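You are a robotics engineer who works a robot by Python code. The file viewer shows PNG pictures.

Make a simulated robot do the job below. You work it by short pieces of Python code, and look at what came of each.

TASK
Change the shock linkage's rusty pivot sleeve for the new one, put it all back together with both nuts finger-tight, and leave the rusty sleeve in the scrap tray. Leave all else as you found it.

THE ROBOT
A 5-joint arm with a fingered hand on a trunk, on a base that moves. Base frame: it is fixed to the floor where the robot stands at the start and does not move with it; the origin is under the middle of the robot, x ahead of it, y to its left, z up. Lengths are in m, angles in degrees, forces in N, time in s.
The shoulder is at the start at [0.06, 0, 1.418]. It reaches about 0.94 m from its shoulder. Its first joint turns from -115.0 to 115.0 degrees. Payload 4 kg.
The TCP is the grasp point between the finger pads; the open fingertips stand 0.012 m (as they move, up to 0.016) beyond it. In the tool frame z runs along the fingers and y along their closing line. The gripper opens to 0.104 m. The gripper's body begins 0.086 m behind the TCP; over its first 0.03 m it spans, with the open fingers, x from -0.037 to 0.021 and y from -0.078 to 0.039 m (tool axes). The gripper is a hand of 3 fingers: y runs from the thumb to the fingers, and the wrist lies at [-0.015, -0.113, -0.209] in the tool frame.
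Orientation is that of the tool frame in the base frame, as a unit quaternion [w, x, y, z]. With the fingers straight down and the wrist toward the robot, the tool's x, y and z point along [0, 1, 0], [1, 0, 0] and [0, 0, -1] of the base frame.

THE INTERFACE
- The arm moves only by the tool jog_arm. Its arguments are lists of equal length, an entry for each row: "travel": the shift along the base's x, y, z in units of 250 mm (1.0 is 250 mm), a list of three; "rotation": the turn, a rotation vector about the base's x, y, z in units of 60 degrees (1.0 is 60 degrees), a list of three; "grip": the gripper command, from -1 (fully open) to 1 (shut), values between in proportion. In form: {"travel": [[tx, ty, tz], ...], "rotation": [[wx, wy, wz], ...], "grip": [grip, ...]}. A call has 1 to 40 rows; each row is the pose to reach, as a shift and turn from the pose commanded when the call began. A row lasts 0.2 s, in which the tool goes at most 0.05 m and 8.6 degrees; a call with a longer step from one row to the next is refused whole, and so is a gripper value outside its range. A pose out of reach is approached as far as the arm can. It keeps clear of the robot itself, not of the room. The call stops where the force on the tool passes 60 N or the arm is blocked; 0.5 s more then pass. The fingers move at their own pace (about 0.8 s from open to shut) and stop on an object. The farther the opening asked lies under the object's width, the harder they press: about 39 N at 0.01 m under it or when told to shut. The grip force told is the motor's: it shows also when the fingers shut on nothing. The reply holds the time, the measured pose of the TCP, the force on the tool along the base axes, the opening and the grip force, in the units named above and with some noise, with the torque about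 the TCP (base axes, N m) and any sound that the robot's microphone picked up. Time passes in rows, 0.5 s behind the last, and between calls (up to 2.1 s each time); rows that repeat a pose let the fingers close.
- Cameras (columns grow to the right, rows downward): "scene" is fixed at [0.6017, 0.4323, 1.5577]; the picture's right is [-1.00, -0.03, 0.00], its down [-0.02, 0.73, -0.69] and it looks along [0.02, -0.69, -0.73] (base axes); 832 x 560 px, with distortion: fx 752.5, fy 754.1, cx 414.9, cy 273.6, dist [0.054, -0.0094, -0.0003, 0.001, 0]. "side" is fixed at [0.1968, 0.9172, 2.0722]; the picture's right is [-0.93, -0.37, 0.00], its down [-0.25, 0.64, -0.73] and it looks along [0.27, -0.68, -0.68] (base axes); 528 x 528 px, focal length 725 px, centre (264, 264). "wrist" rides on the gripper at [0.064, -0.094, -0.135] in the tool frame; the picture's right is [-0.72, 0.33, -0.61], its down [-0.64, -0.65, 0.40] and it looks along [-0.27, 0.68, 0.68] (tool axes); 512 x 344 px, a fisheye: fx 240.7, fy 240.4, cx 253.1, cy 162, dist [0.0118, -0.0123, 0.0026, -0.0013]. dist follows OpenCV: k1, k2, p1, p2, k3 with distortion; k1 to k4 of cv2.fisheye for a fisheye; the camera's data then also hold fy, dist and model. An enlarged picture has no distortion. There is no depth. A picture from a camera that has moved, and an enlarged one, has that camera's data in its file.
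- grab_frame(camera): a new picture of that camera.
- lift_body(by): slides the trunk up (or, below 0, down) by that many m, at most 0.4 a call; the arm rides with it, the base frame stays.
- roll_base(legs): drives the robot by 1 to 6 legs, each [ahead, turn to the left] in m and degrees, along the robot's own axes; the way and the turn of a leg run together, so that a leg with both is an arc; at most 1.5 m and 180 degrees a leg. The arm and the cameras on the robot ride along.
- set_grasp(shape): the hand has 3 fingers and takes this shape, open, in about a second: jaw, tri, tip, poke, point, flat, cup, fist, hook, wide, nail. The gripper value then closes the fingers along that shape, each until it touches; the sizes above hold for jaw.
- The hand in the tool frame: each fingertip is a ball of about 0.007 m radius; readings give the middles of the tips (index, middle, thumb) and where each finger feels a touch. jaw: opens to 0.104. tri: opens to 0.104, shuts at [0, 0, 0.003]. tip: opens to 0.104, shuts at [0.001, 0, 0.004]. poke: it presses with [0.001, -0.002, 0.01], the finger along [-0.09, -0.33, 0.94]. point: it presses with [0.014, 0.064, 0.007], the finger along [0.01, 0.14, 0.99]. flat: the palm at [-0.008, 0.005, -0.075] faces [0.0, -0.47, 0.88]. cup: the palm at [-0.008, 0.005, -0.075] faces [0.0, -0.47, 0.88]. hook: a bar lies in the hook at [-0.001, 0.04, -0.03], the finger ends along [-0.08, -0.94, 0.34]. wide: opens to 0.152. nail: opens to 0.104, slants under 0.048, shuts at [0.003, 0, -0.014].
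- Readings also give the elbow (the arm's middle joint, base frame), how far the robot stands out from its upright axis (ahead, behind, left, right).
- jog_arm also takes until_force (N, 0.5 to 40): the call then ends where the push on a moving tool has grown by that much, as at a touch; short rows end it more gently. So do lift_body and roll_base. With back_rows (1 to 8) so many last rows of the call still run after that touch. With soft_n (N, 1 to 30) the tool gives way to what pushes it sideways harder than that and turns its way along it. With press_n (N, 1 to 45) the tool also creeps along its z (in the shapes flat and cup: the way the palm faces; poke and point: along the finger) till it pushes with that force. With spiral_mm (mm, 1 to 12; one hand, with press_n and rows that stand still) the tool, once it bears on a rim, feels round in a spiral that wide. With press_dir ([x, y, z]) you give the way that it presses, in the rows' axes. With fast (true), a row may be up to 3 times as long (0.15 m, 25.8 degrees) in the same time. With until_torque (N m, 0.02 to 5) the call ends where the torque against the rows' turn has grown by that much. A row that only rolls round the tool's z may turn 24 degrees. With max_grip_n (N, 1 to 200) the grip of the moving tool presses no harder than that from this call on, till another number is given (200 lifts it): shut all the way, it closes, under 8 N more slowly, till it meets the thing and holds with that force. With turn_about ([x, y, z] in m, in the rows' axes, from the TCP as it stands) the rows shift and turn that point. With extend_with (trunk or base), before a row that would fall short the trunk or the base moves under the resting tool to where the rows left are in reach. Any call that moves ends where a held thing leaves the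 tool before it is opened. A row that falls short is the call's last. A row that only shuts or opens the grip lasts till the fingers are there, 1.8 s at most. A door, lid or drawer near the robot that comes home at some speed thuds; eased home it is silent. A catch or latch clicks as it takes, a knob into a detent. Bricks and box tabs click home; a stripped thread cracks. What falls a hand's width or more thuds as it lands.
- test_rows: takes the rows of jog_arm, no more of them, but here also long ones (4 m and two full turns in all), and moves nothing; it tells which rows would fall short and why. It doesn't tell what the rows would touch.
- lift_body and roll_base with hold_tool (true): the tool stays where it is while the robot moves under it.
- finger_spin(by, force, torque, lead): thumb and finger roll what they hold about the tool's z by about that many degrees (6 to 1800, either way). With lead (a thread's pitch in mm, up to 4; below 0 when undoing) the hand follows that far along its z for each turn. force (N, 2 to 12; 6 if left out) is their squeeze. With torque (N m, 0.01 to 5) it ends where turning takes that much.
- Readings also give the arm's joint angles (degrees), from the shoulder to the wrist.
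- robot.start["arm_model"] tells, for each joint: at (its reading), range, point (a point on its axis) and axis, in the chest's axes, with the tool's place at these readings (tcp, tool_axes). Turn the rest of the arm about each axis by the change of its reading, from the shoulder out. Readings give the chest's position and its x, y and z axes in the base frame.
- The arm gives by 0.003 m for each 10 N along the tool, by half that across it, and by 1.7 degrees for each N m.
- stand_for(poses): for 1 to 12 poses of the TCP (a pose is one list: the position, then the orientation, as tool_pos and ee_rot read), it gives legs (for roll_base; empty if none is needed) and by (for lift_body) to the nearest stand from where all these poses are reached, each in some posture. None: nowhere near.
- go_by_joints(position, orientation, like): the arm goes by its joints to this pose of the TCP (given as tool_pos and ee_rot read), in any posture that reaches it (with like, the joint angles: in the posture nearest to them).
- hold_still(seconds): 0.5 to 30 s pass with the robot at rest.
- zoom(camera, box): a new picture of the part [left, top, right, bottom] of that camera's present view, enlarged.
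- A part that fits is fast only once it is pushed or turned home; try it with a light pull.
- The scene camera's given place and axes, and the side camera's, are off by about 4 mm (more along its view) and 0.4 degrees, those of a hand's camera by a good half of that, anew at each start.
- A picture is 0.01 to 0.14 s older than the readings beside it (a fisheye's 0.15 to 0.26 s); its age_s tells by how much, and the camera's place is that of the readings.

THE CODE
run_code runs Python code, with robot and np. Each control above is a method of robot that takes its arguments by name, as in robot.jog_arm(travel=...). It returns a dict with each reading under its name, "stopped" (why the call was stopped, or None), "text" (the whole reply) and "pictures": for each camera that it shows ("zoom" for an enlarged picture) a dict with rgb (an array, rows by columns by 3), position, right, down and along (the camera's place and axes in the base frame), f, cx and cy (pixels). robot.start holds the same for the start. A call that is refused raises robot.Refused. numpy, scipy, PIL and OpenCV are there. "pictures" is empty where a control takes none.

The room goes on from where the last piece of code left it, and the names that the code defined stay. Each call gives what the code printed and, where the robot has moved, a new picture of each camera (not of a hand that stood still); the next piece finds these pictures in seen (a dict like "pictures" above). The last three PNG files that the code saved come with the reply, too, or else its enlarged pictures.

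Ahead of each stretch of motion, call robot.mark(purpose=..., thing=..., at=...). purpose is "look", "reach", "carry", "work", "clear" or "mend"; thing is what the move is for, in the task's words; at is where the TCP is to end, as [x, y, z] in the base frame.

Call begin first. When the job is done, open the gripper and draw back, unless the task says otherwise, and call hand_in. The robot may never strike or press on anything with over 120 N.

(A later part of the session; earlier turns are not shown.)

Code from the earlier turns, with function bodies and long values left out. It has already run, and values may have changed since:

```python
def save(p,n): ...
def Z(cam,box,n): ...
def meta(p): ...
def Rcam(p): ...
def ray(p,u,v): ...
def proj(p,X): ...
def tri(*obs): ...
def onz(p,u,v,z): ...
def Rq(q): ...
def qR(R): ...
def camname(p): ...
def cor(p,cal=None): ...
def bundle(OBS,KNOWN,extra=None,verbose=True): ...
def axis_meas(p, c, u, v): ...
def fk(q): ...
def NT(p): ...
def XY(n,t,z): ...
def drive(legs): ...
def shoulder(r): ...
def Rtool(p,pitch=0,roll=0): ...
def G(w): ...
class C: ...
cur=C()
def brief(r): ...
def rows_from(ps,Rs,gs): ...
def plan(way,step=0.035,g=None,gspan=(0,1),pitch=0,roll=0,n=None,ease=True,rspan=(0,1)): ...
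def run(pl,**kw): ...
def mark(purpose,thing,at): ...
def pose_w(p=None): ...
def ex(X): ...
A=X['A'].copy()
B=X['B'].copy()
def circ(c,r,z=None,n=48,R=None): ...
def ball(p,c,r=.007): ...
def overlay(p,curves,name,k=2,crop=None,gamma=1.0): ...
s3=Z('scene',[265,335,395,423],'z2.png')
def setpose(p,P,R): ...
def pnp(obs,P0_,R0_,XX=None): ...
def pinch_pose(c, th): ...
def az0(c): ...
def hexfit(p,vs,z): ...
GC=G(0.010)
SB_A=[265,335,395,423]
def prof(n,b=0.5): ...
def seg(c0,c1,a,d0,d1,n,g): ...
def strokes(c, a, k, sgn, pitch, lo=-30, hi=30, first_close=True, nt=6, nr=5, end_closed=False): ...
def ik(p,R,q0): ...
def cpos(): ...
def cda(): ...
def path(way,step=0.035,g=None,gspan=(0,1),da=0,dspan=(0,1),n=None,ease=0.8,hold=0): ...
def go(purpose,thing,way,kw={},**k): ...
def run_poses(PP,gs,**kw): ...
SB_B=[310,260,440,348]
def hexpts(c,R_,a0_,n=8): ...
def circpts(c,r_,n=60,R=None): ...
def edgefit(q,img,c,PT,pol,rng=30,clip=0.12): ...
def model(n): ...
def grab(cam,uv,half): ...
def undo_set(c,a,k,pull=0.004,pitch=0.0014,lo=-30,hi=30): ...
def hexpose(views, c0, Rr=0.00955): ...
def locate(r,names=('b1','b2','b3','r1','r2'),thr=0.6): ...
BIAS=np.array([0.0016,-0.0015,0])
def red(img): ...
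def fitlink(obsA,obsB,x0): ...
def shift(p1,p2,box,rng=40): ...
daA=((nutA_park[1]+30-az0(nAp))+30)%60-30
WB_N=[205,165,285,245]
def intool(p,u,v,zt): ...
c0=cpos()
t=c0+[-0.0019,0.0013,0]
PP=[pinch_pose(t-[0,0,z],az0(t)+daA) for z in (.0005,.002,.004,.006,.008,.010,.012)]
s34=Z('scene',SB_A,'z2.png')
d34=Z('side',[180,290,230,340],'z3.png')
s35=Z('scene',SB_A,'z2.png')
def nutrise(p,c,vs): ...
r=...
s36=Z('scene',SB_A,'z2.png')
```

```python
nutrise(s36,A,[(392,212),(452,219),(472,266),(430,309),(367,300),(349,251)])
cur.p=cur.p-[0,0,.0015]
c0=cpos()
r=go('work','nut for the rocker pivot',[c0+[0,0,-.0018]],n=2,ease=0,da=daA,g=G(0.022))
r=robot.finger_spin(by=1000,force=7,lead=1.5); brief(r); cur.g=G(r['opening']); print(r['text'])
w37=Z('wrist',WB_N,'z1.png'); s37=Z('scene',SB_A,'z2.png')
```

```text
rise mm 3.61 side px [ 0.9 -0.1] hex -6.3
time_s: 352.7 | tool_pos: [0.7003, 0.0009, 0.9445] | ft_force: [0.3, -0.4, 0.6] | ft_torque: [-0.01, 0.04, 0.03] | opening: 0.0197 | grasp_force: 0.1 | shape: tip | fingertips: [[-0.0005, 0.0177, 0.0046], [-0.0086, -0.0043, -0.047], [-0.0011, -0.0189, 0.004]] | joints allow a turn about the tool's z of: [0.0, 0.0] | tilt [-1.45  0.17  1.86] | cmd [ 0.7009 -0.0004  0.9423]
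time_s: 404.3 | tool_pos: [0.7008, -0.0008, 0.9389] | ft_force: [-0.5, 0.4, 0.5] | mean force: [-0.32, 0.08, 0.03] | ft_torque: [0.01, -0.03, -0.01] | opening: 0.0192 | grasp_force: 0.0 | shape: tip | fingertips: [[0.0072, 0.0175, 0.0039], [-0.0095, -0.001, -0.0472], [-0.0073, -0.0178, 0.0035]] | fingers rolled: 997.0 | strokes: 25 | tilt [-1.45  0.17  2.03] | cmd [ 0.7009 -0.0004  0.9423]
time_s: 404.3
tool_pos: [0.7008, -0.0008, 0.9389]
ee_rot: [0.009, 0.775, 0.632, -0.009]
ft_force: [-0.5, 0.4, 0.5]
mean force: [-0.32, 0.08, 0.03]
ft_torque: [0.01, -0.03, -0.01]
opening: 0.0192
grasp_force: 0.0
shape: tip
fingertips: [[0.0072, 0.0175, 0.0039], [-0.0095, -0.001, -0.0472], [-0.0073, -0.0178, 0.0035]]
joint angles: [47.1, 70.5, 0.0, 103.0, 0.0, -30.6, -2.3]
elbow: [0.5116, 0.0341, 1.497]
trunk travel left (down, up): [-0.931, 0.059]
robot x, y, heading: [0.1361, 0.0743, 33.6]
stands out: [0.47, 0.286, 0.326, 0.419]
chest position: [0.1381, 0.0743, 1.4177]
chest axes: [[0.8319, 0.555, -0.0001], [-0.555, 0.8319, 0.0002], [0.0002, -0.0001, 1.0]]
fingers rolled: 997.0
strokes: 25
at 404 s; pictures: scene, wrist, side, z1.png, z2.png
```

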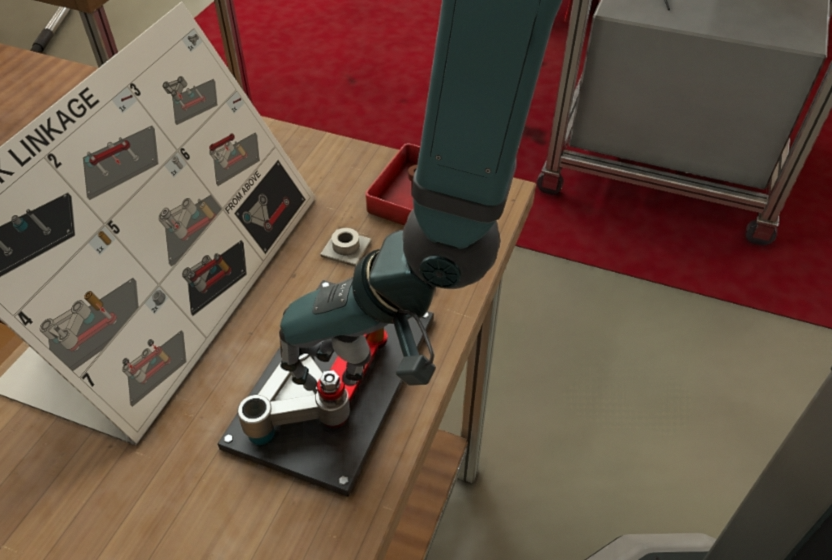

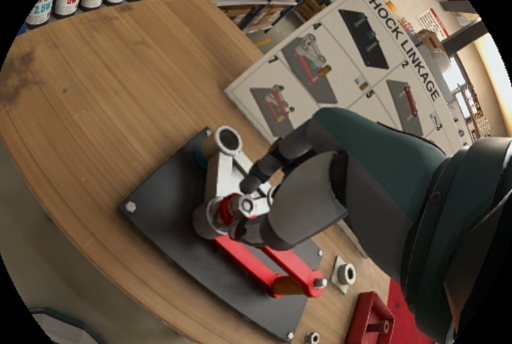

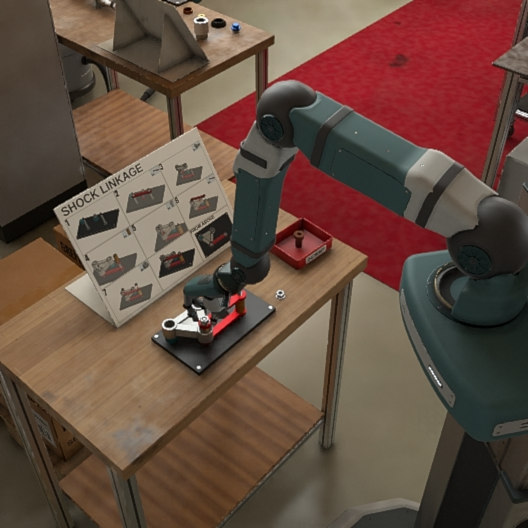

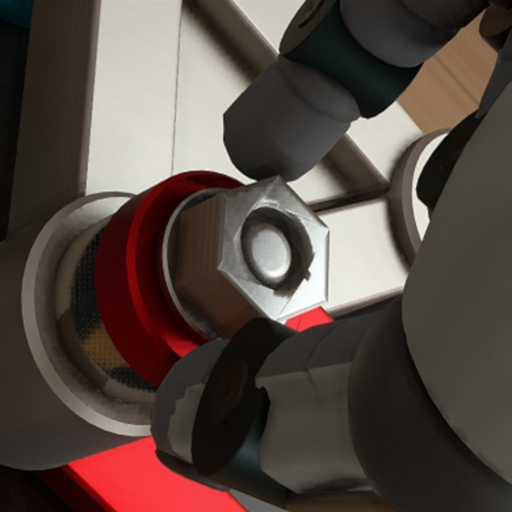

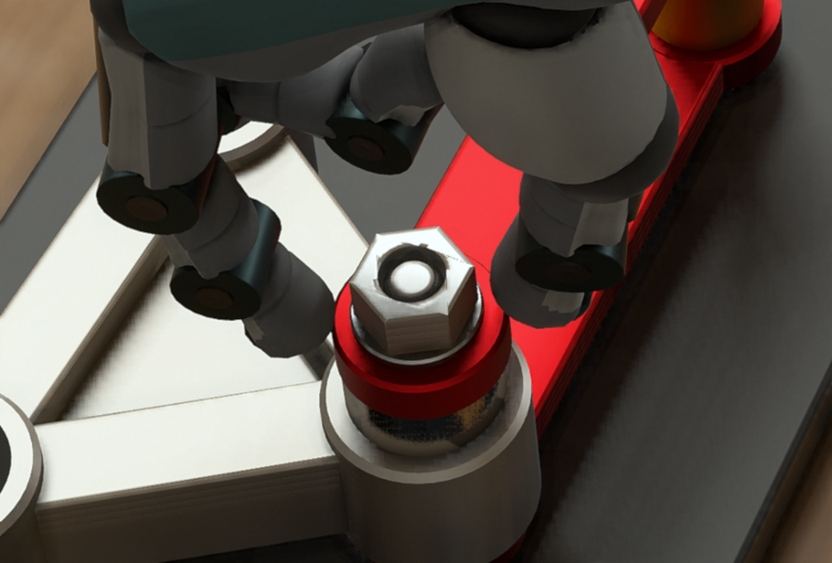

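```python
vs=[(377,232),(439,227),(475,268),(448,314),(385,319),(349,277)]
nutrise(s37,A,vs); hx=hexfit(s37,vs,0.939)[1]
cur.p=cur.p-[0,0,.00415]
c=np.array([0.7012,-0.0008,0.9356]); d0=((hx+30-az0(c))+20)%60-20; print(d0)
r=go('work','nut for the rocker pivot',[c],n=3,ease=0,da=d0,g=G(0.024))
r=run_poses([(cur.p,cur.R)]*2,[GC]*2,max_grip_n=11)
ds=np.arange(d0-2.5,d0-25.1,-2.5)
r=run_poses([pinch_pose(c,az0(c)+d) for d in ds],[GC]*len(ds),until_torque=0.15); print(r['text']); print(cda())
s38=Z('scene',SB_A,'z2.png')
```

```text
rise mm 0.08 side px [ 0.9 -0.1] hex 9.0
-7.405715906063605
time_s: 405.4 | tool_pos: [0.6989, 0.0007, 0.9388] | ft_force: [-0.3, 0.6, -0.1] | ft_torque: [0.01, 0.0, 0.0] | opening: 0.0203 | grasp_force: 0.0 | shape: tip | fingertips: [[-0.0002, 0.0185, 0.0033], [-0.0088, -0.0029, -0.0468], [0.0002, -0.0196, 0.0025]] | joints allow a turn about the tool's z of: [0.0, 0.0] | tilt [ 4.95 -1.65 -7.59] | cmd [ 0.7011 -0.0011  0.9392]
time_s: 407.5 | tool_pos: [0.6993, 0.0003, 0.9405] | ft_force: [0.1, -1.8, 0.8] | mean force: [-0.23, -1.63, 2.12] | ft_torque: [0.07, 0.07, 0.03] | opening: 0.0094 | grasp_force: 0.5 | shape: tip | fingertips: [[0.0009, 0.0115, 0.0035], [-0.0082, -0.0027, -0.0532], [-0.0006, -0.0118, 0.0033]] | touch: [[0.0009, 0.0087, 0.0038], -, [-0.0002, -0.0085, 0.0036]] | joints allow a turn about the tool's z of: [0.0, 0.0] | tilt [ 5.02 -1.74 -7.49] | cmd [ 0.7011 -0.0011  0.9392]
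time_s: 410.0 | tool_pos: [0.7017, 0.0004, 0.9398] | ft_force: [3.1, 1.6, 4.0] | ft_torque: [-0.02, -0.04, 0.05] | opening: 0.0106 | grasp_force: 1.9 | shape: tip | fingertips: [[0.0015, 0.0122, 0.0037], [-0.0089, -0.0028, -0.0476], [0.001, -0.0143, 0.003]] | joints allow a turn about the tool's z of: [0.0, 0.0] | tilt [ 23.28 -13.43 -32.12] | cmd [ 0.7001 -0.0019  0.9388]
time_s: 410.0
tool_pos: [0.7017, 0.0004, 0.9398]
ee_rot: [-0.085, 0.903, 0.363, 0.213]
ft_force: [3.1, 1.6, 4.0]
ft_torque: [-0.02, -0.04, 0.05]
opening: 0.0106
grasp_force: 1.9
shape: tip
fingertips: [[0.0015, 0.0122, 0.0037], [-0.0089, -0.0028, -0.0476], [0.001, -0.0143, 0.003]]
joint angles: [49.3, 74.1, 0.0, 106.4, 0.0, -45.0, 39.6]
elbow: [0.5118, 0.0202, 1.4735]
joints allow a turn about the tool's z of: [0.0, 0.0]
trunk travel left (down, up): [-0.931, 0.059]
robot x, y, heading: [0.1361, 0.0743, 33.6]
stands out: [0.441, 0.286, 0.326, 0.426]
chest position: [0.1385, 0.0761, 1.418]
chest axes: [[0.8318, 0.5551, -0.0001], [-0.5551, 0.8318, -0.0001], [0.0, 0.0002, 1.0]]
-32.40571590606362
at 410 s; pictures: scene, wrist, side, z2.png
```

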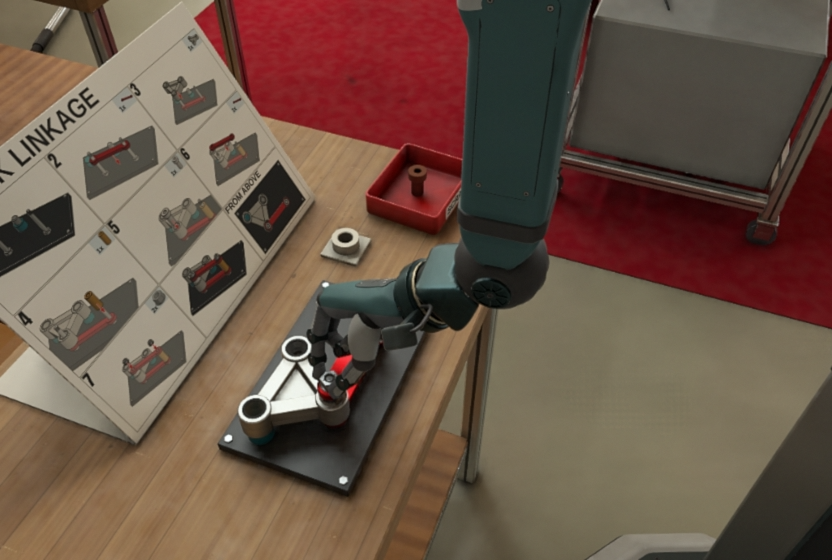

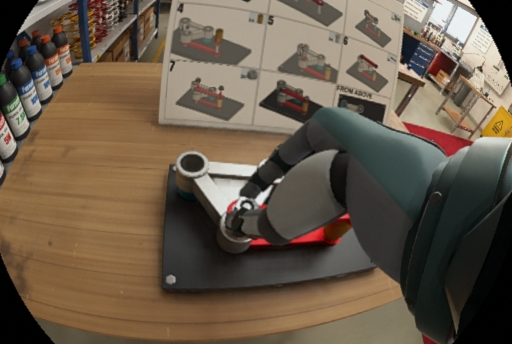

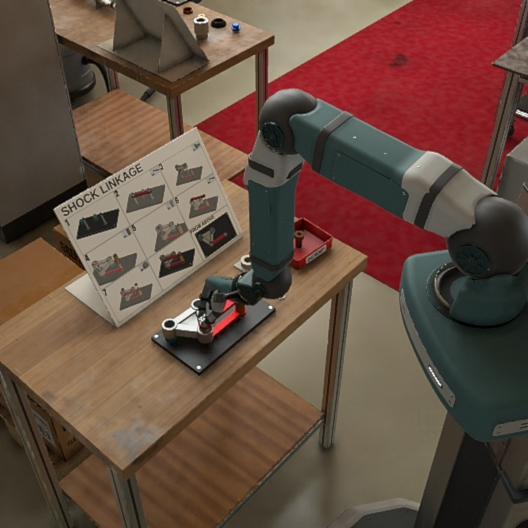

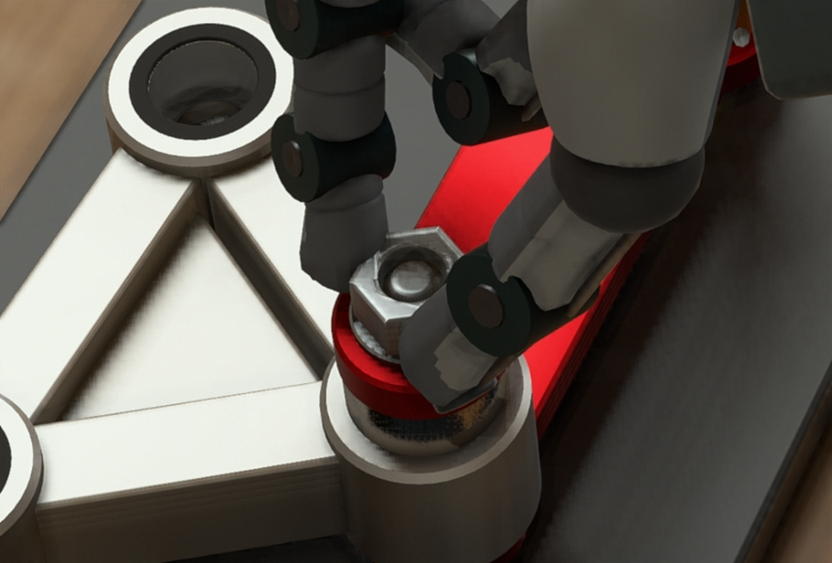

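```python
c=np.array([0.7015,-0.0012,0.9358])
PP=[pinch_pose(c,az0(c)+d) for d in (-32,-26,-20,-14,-8,-3)]
mark('work','nut for the rocker pivot',PP[-1][0])
r=run_poses(PP,[G(0.026)]*6,max_grip_n=200)
r=robot.finger_spin(by=60,force=12); brief(r); cur.g=G(r['opening'])
s39=Z('scene',SB_A,'z2.png'); w39=Z('wrist',WB_N,'z1.png')
```

```text
time_s: 411.9 | tool_pos: [0.7008, -0.0006, 0.9381] | ft_force: [0.0, 0.7, 0.2] | ft_torque: [0.01, 0.0, -0.02] | opening: 0.0268 | grasp_force: 0.2 | shape: tip | fingertips: [[0.0002, 0.0197, 0.0031], [-0.0083, -0.0035, -0.0471], [0.0, -0.0209, 0.0023]] | joints allow a turn about the tool's z of: [0.0, 0.0] | tilt [ 2.28 -0.68 -3.37] | cmd [ 0.7015 -0.0013  0.9394]
time_s: 419.7 | tool_pos: [0.7007, -0.0005, 0.9389] | ft_force: [-2.0, 1.5, 6.0] | mean force: [-1.71, -1.58, 4.69] | ft_torque: [0.0, 0.04, 0.01] | opening: 0.02 | grasp_force: 0.2 | shape: tip | fingertips: [[0.0026, 0.0153, 0.0027], [-0.008, -0.0026, -0.0524], [-0.0022, -0.016, 0.0028]] | fingers rolled: 38.0 | strokes: 2 | stopped: it turns too hard, or the strokes slip, at about 0.23 N m | tilt [ 2.21 -0.59 -3.22] | cmd [ 0.7015 -0.0013  0.9394]
at 420 s; pictures: scene, wrist, side, z2.png, z1.png
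```

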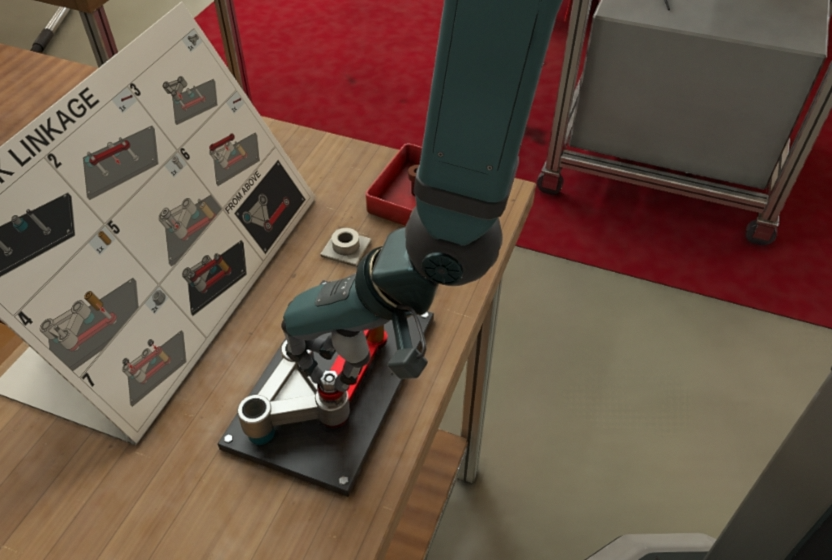

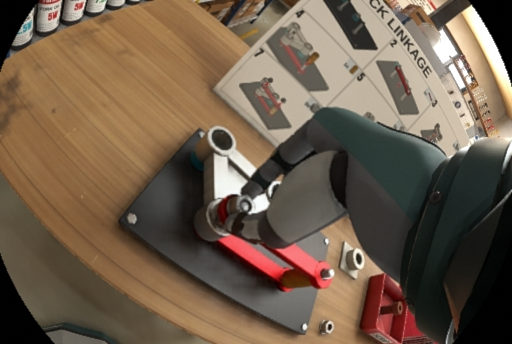

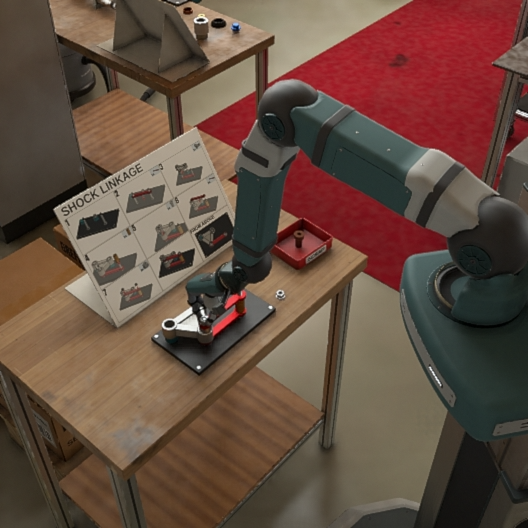

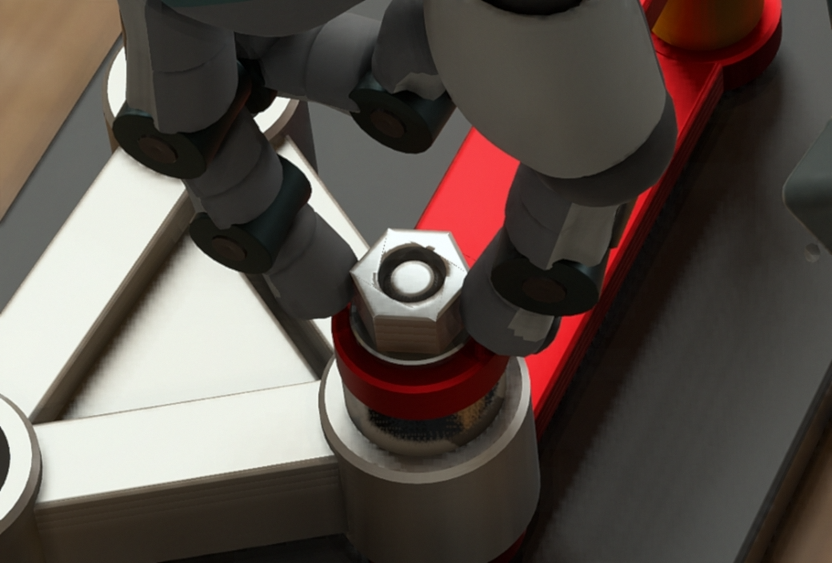

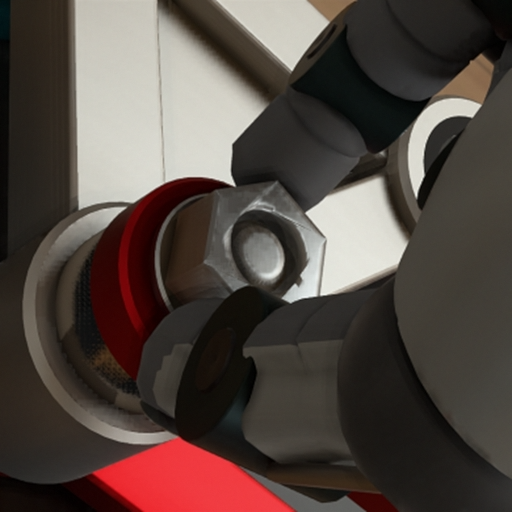

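```python
Pv,Rv,ob=locate(r,names=('b1','b2','b3'))
wNB=Z('wrist',[306,305,346,344],'z1.png'); dNB=Z('side',[260,274,300,314],'z2.png')
```

```text
b1 0.93; b2 0.92; b3 0.92; pnp [ 0.7004 -0.0026  0.9386] [ 2.16 -0.72 -3.23] res [ 0.2  0.3 -0.1 -0.2 -0.1 -0. ]
at 421 s; pictures: z1.png, z2.png
```

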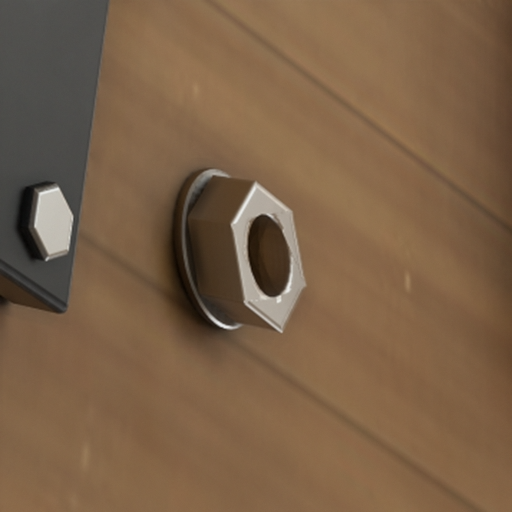

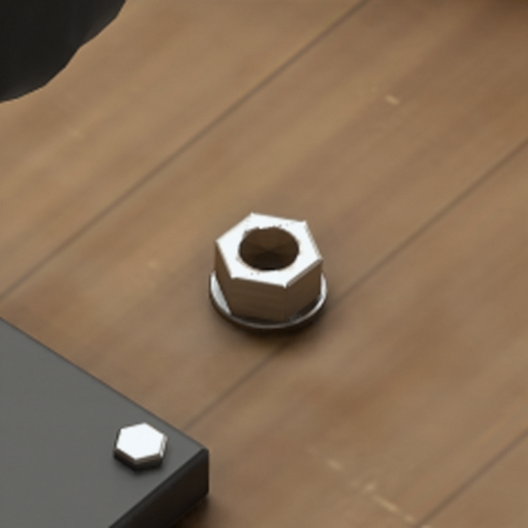

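```python
q=setpose(wNB,Pv,Rv)
T,e=tri((cor(q),269,256),(cor(dNB),269,248)); print(T,e)
h1=hexfit(q,[(255,181),(292,211),(306,286),(282,332),(244,301),(232,225)],0.860); h2=hexfit(dNB,[(252,212),(305,221),(322,258),(286,286),(231,278),(216,240)],0.860); print(h1,h2)
nBp=(h1[0]+h2[0])/2; dflat=((h1[1]+30-az0(nBp))+30)%60-30; print(nBp,dflat)
daB=float(np.clip(dflat,-4,4))
Rz=Rtool(nBp); cPB=nBp+Rz@(BIAS+[0,0.0005,0])+[0.0005,0.0005,0]; cPB[2]=0.8598; print(cPB)
c0=cpos(); mark('clear','nut for the rocker pivot',cur.p+[0,0,.002])
r=run_poses([pinch_pose(c0+[0,0,.001],az0(c0)-3),pinch_pose(c0+[0,0,.003],az0(c0)-3)],[G(0.028),G(0.030)])
c0=cpos()
r=go('reach','nut for the spacer stud',[c0+[0,-0.002,.022],XY(0.657,0.12,0.972),XY(0.645,0.035,0.945),cPB+[0,0,.04],cPB+[0,0,.008]],step=0.028,da=daB,hold=2)
Pv,Rv,ob=locate(r,names=('b1','b2','b3'))
SB_P=[360,234,490,322]
w40=Z('wrist',WB_N,'z1.png'); s40=Z('scene',SB_P,'z2.png')
```

```text
[ 0.6069 -0.2076  0.8602] [0. 0.]
(array([ 0.607 , -0.2079,  0.86  ]), np.float64(8.157284896946754)) (array([ 0.607 , -0.2075,  0.86  ]), np.float64(8.820357545221432))
[ 0.607  -0.2077  0.86  ] 16.84691280563048
[ 0.6077 -0.2053  0.8598]
time_s: 422.1 | tool_pos: [0.6998, -0.0004, 0.9437] | ft_force: [0.8, 0.1, 0.0] | ft_torque: [-0.02, 0.01, 0.02] | opening: 0.0307 | grasp_force: 0.0 | shape: tip | fingertips: [[0.0, 0.022, 0.0043], [-0.0091, -0.0042, -0.0467], [-0.0002, -0.0217, 0.0037]] | joints allow a turn about the tool's z of: [0.0, 0.0] | tilt [ 2.21 -0.59 -3.21] | cmd [ 0.7015 -0.0013  0.9424]
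time_s: 425.8 | tool_pos: [0.608, -0.2048, 0.8721] | ft_force: [-0.5, 0.0, -0.7] | mean force: [0.31, -0.36, -0.22] | ft_torque: [-0.04, -0.01, 0.01] | opening: 0.0307 | grasp_force: 0.0 | shape: tip | fingertips: [[0.0, 0.022, 0.0043], [-0.0091, -0.0042, -0.0467], [-0.0002, -0.0217, 0.0037]] | joints allow a turn about the tool's z of: [0.0, 0.0] | tilt [-2.34  1.42  3.71] | cmd [ 0.6078 -0.2052  0.8714]
b1 0.84; b2 0.84; pnp [ 0.6084 -0.2065  0.8736] [-2.33  1.45  3.95] res [-0.1 -0.   0.1  0. ]
at 426 s; pictures: scene, wrist, side, z1.png, z2.png
```

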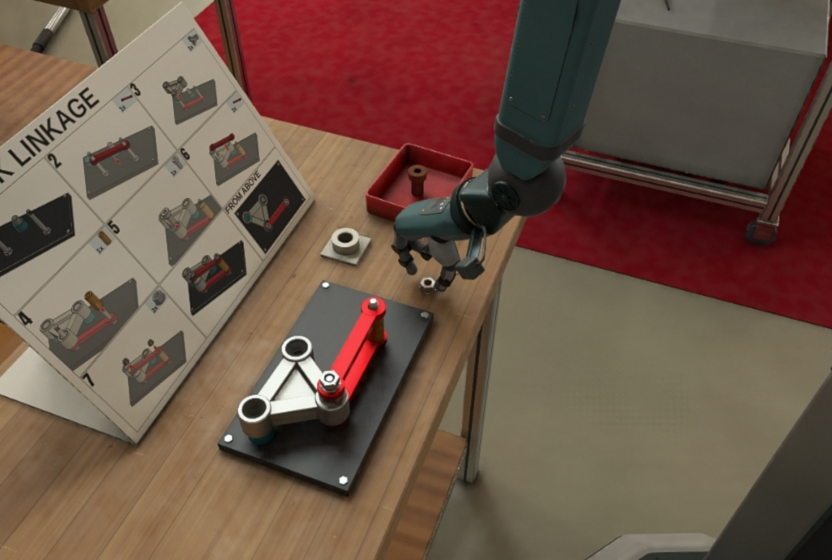

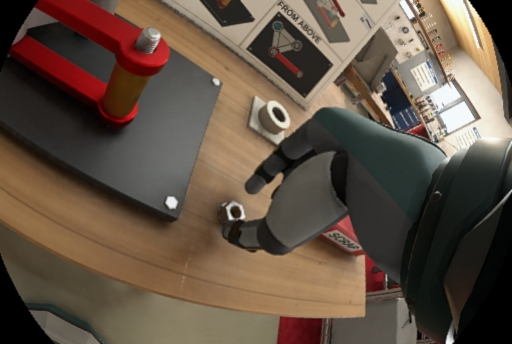

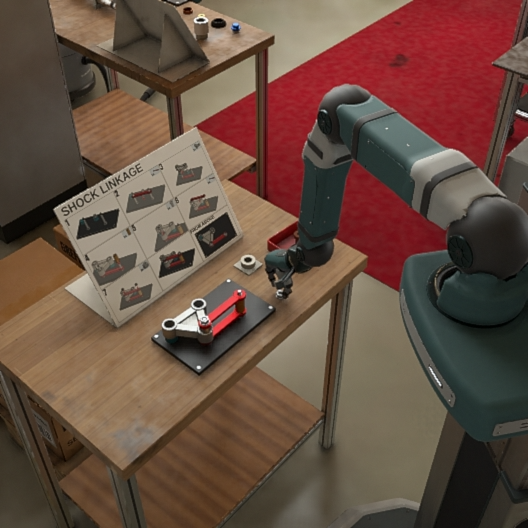

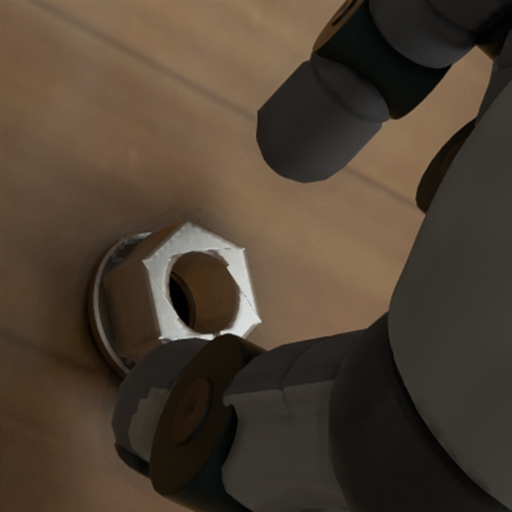

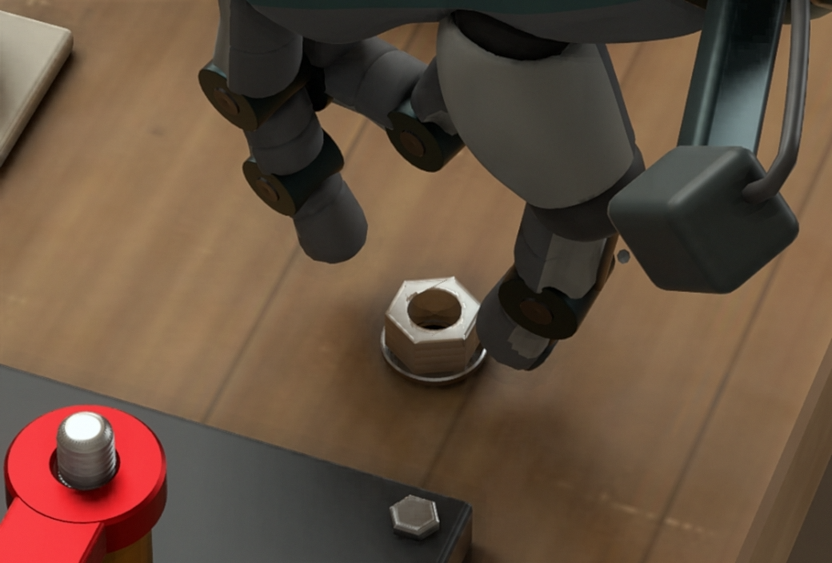

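```python
nt=intool(w40,203,292,0.0108); print(nt)
w_=cur.p+cur.R@nt; tgt=np.array([w_[0],w_[1],0.8597])-Rtool(w_)@[0.0003,0.0008,0]; print(tgt-cpos())
r=go('reach','nut for the spacer stud',[tgt],n=3,ease=0,da=daB,g=G(0.027),kw=dict(until_force=2))
r=run_poses([(cur.p,cur.R)]*2,[GC]*2,max_grip_n=8)
w41=Z('wrist',WB_N,'z1.png'); s41=Z('scene',SB_P,'z2.png')
```

```text
[ 0.0011 -0.0032  0.0108]
[-0.0031  0.0027 -0.0081]
time_s: 426.9 | tool_pos: [0.6025, -0.2021, 0.8645] | ft_force: [0.8, 0.0, -0.2] | ft_torque: [0.01, 0.0, -0.01] | opening: 0.0273 | grasp_force: 0.0 | shape: tip | fingertips: [[0.0006, 0.0204, 0.0041], [-0.0091, -0.0042, -0.0467], [-0.0002, -0.0212, 0.004]] | joints allow a turn about the tool's z of: [0.0, 0.0] | tilt [-2.44  1.37  3.8 ] | cmd [ 0.6048 -0.2024  0.8633]
time_s: 428.4 | tool_pos: [0.6028, -0.2023, 0.8647] | ft_force: [1.1, 0.3, -0.6] | mean force: [0.18, -0.06, 0.18] | ft_torque: [-0.01, -0.01, 0.02] | opening: 0.0164 | grasp_force: 7.9 | shape: tip | fingertips: [[-0.0001, 0.0151, 0.003], [-0.0093, -0.0029, -0.053], [0.0006, -0.0134, 0.0027]] | touch: [[0.0009, 0.0102, 0.0026], -, [0.0016, -0.0071, 0.0027]] | joints allow a turn about the tool's z of: [0.0, 0.0] | tilt [-2.29  1.31  3.95] | cmd [ 0.6048 -0.2024  0.8633]
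at 428 s; pictures: scene, wrist, side, z1.png, z2.png
```

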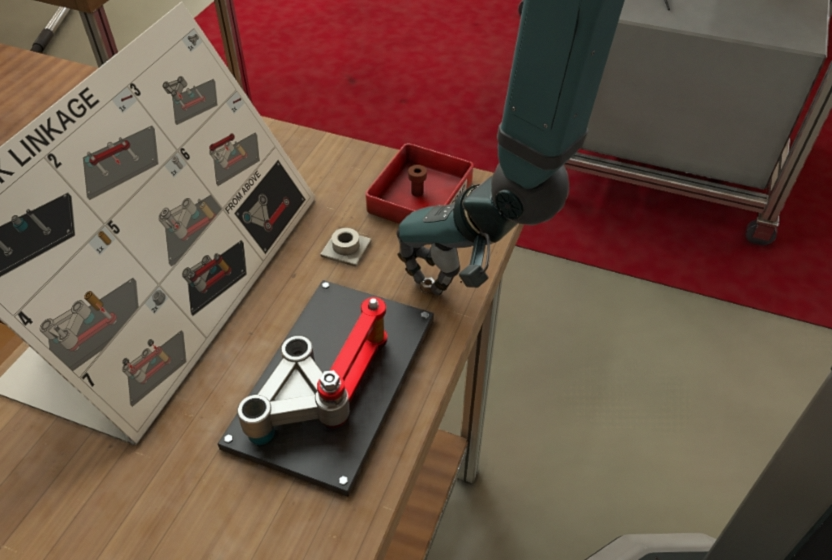

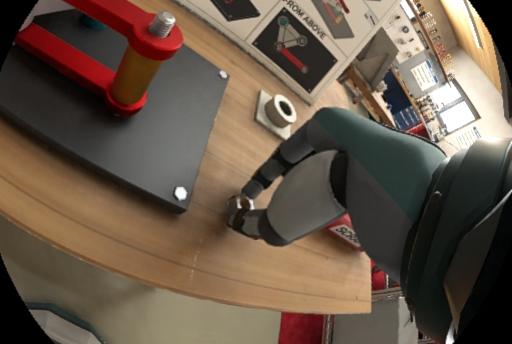

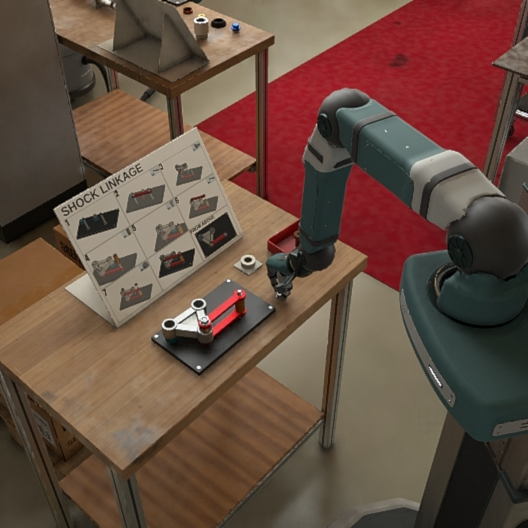

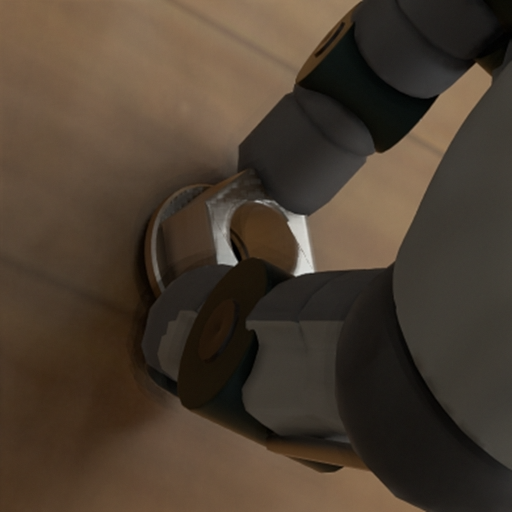

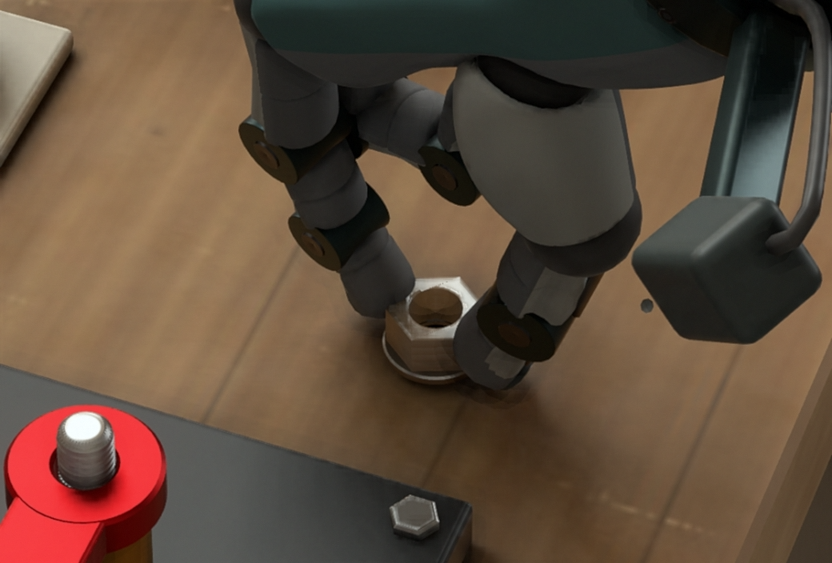

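```python
c0=cpos(); hN=np.array([0.6638,-0.1052,0.9512])
r=go('carry','nut for the spacer stud',[c0+[0,0,.035],XY(0.645,0.05,0.958),hN+[-0.004,-0.011,.012],hN],step=0.022,da=daB,hold=2)
Pv,Rv,ob=locate(r,names=('b1','b2','b3','r1','r2'))
w42=Z('wrist',WB_N,'z1.png'); s42=Z('scene',SB_B,'z2.png'); d42=Z('side',[215,265,265,315],'z3.png')
```

```text
time_s: 431.5 | tool_pos: [0.6617, -0.1042, 0.9575] | ft_force: [-0.2, 0.4, 0.6] | mean force: [0.14, -0.39, -0.26] | ft_torque: [-0.03, 0.0, -0.01] | opening: 0.0154 | grasp_force: 8.1 | shape: tip | fingertips: [[-0.0001, 0.0151, 0.003], [-0.0094, -0.0023, -0.0577], [-0.0005, -0.0125, 0.0026]] | touch: [[0.0001, 0.0103, 0.0039], -, [0.0007, -0.0072, 0.0037]] | joints allow a turn about the tool's z of: [0.0, 0.0] | tilt [-2.48  1.15  3.97] | cmd [ 0.6639 -0.105   0.9548]
b1 0.28; b2 0.93; b3 0.93; r1 0.9; r2 0.88; pnp [ 0.6636 -0.106   0.9559] [-2.25  1.75  4.05] res [ 0.9 -0.4 -0.5 -2.1 -0.5  0.8 -0.1  1. ]
at 432 s; pictures: scene, wrist, side, z1.png, z2.png, z3.png
```

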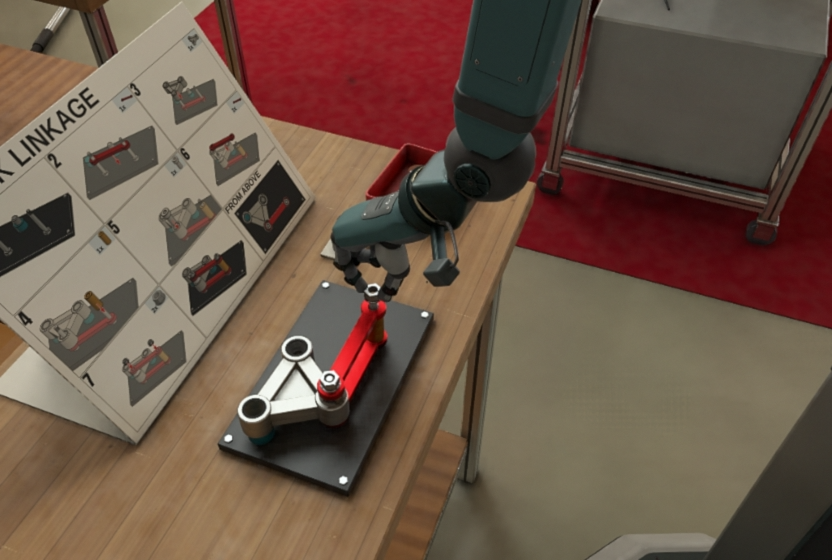

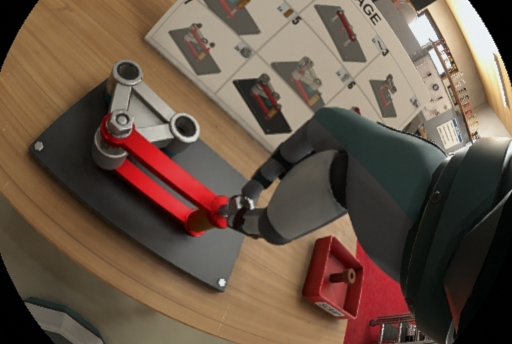

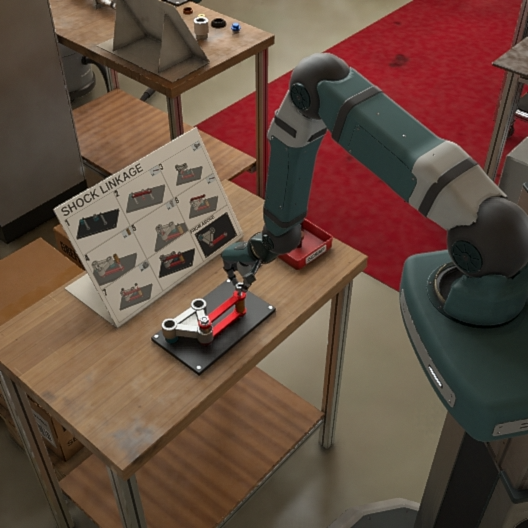

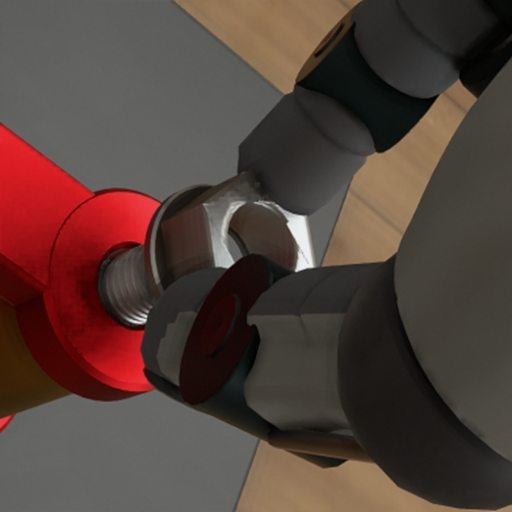

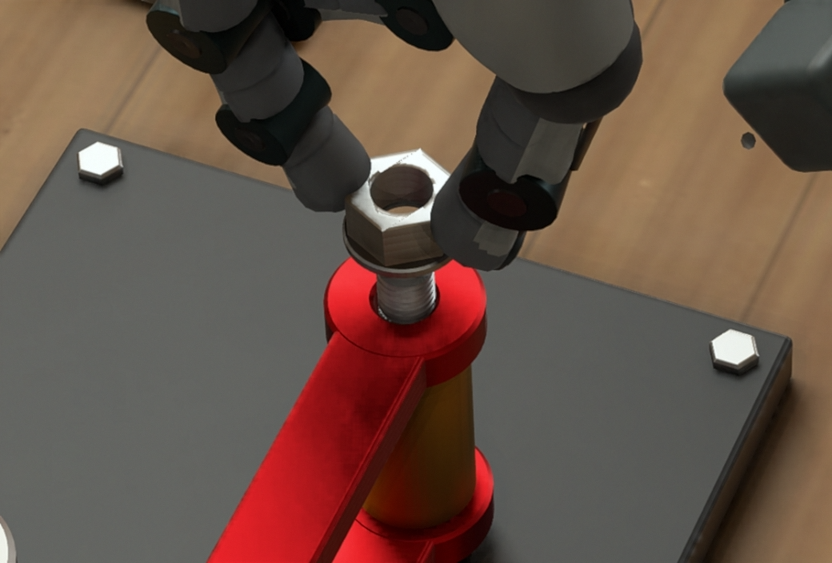

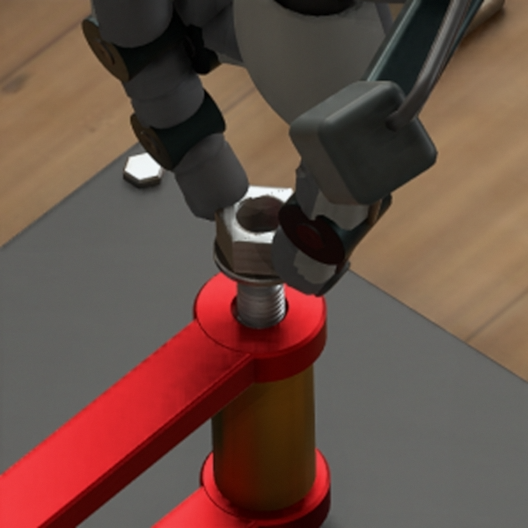

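```python
q=setpose(w42,Pv,Rv); zt=0.9548
E=[onz(cor(s42),402,189,zt),onz(cor(d42),260,212,zt),onz(cor(q),264,238,zt)]; print([e-B for e in E], tri((cor(s42),402,189),(cor(d42),260,212),(cor(q),264,238)))
print('A ref',[onz(cor(s34),408,251,0.9446)-A,onz(cor(d34),257,279,0.9446)-A])
off=(E[0]+E[1])/2-B; off[2]=0; print(off)
c0=cpos(); t=c0-np.clip(off,-.003,.003)
PP=[pinch_pose(t-[0,0,z],az0(t)+daB) for z in (.001,.003,.005,.007,.009,.011,.013,.015)]
mark('carry','nut for the spacer stud',PP[-3][0])
r=run_poses(PP,[cur.g]*len(PP),until_force=2.5)
w43=Z('wrist',WB_N,'z1.png'); s43=Z('scene',SB_B,'z2.png'); d43=Z('side',[215,265,265,315],'z3.png')
```

```text
[array([-0.0004, -0.0006,  0.016 ]), array([ 0.    , -0.0012,  0.016 ]), array([ 0.0009, -0.0005,  0.016 ])] (array([ 0.665 , -0.1058,  0.9576]), array([0.0002, 0.0005, 0.0003]))
A ref [array([ 0.    , -0.0001,  0.0058]), array([-0.0001, -0.0007,  0.0058])]
[-0.0002 -0.0009  0.    ]
time_s: 433.3 | tool_pos: [0.6615, -0.1028, 0.9478] | ft_force: [-0.8, 0.5, 0.8] | ft_torque: [0.01, 0.03, 0.05] | opening: 0.0155 | grasp_force: 8.1 | shape: tip | fingertips: [[-0.0001, 0.0151, 0.003], [-0.0094, -0.0023, -0.0577], [-0.0005, -0.0125, 0.0026]] | touch: [[-0.0003, 0.0101, 0.0019], -, [0.0008, -0.0065, 0.0035]] | joints allow a turn about the tool's z of: [0.0, 0.0] | stopped in row 6: the force on the tool changed by as much as was asked; the commanded pose now lies on the row's line, as far along as the tool got | tilt [-2.32  1.11  3.84] | cmd [ 0.664  -0.1041  0.9478]
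at 433 s; pictures: scene, wrist, side, z1.png, z2.png, z3.png
```

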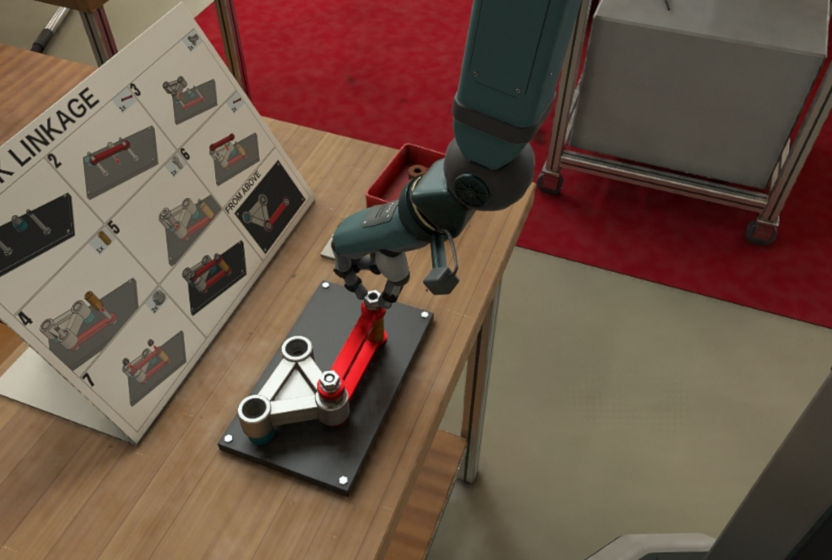

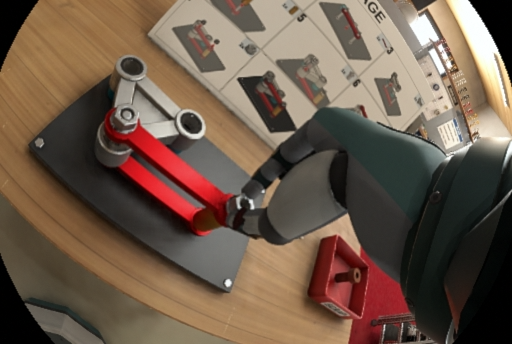

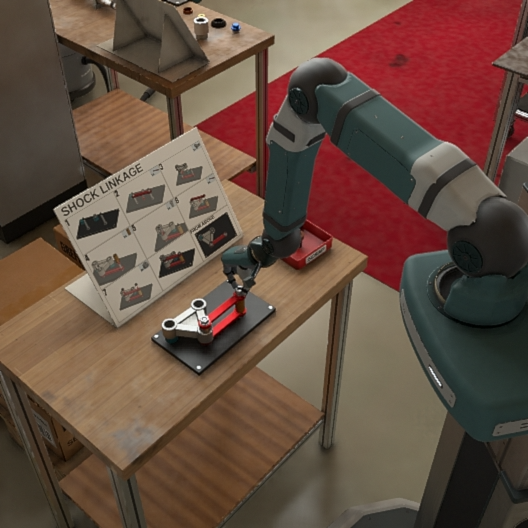

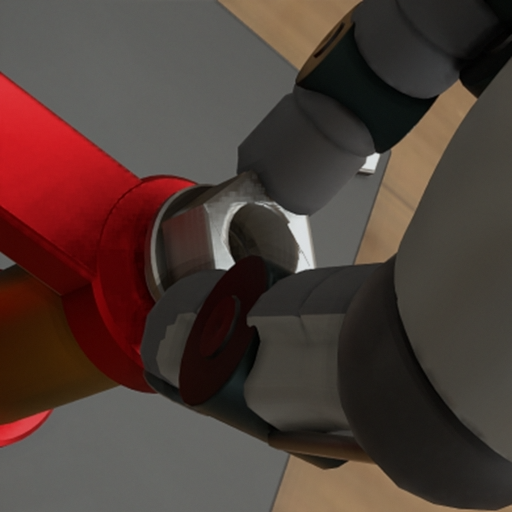

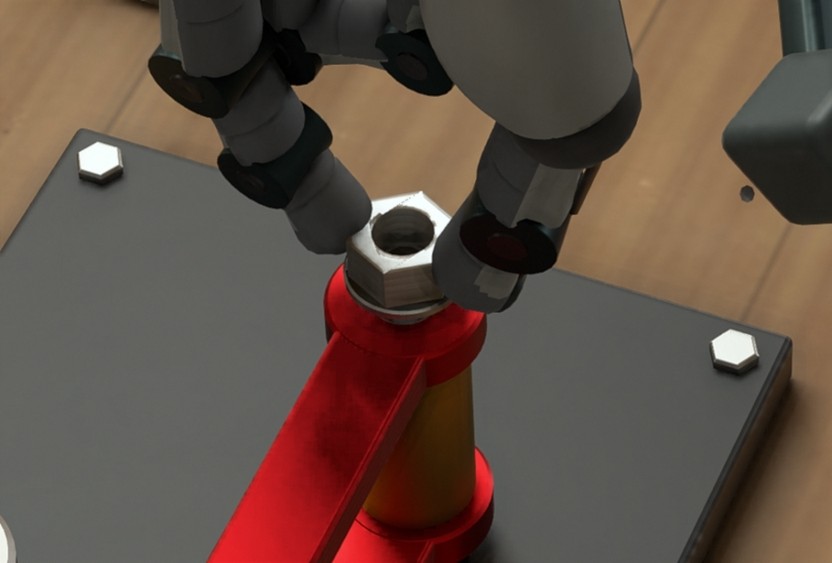

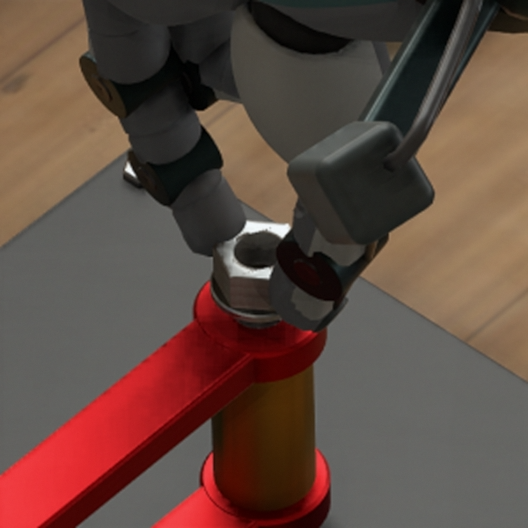

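```python
mark('work','nut for the spacer stud',cur.p-[0,0,.001])
r=robot.finger_spin(by=240,force=6,lead=1.5); brief(r); cur.g=G(r['opening']); cur.p=cur.p-[0,0,.0015*r['fingers rolled']/360]
w44=Z('wrist',WB_N,'z1.png'); s44=Z('scene',SB_B,'z2.png')
```

```text
time_s: 446.0 | tool_pos: [0.6621, -0.1037, 0.9473] | ft_force: [-0.5, 0.6, 0.2] | ft_torque: [0.03, -0.01, 0.0] | opening: 0.025 | grasp_force: 0.0 | shape: tip | fingertips: [[0.0053, 0.018, 0.0028], [-0.009, -0.0026, -0.051], [-0.0054, -0.0173, 0.003]] | fingers rolled: 238.0 | strokes: 6 | tilt [-2.32  1.11  3.9 ] | cmd [ 0.664  -0.1041  0.9478]
at 446 s; pictures: scene, wrist, side, z1.png, z2.png
```

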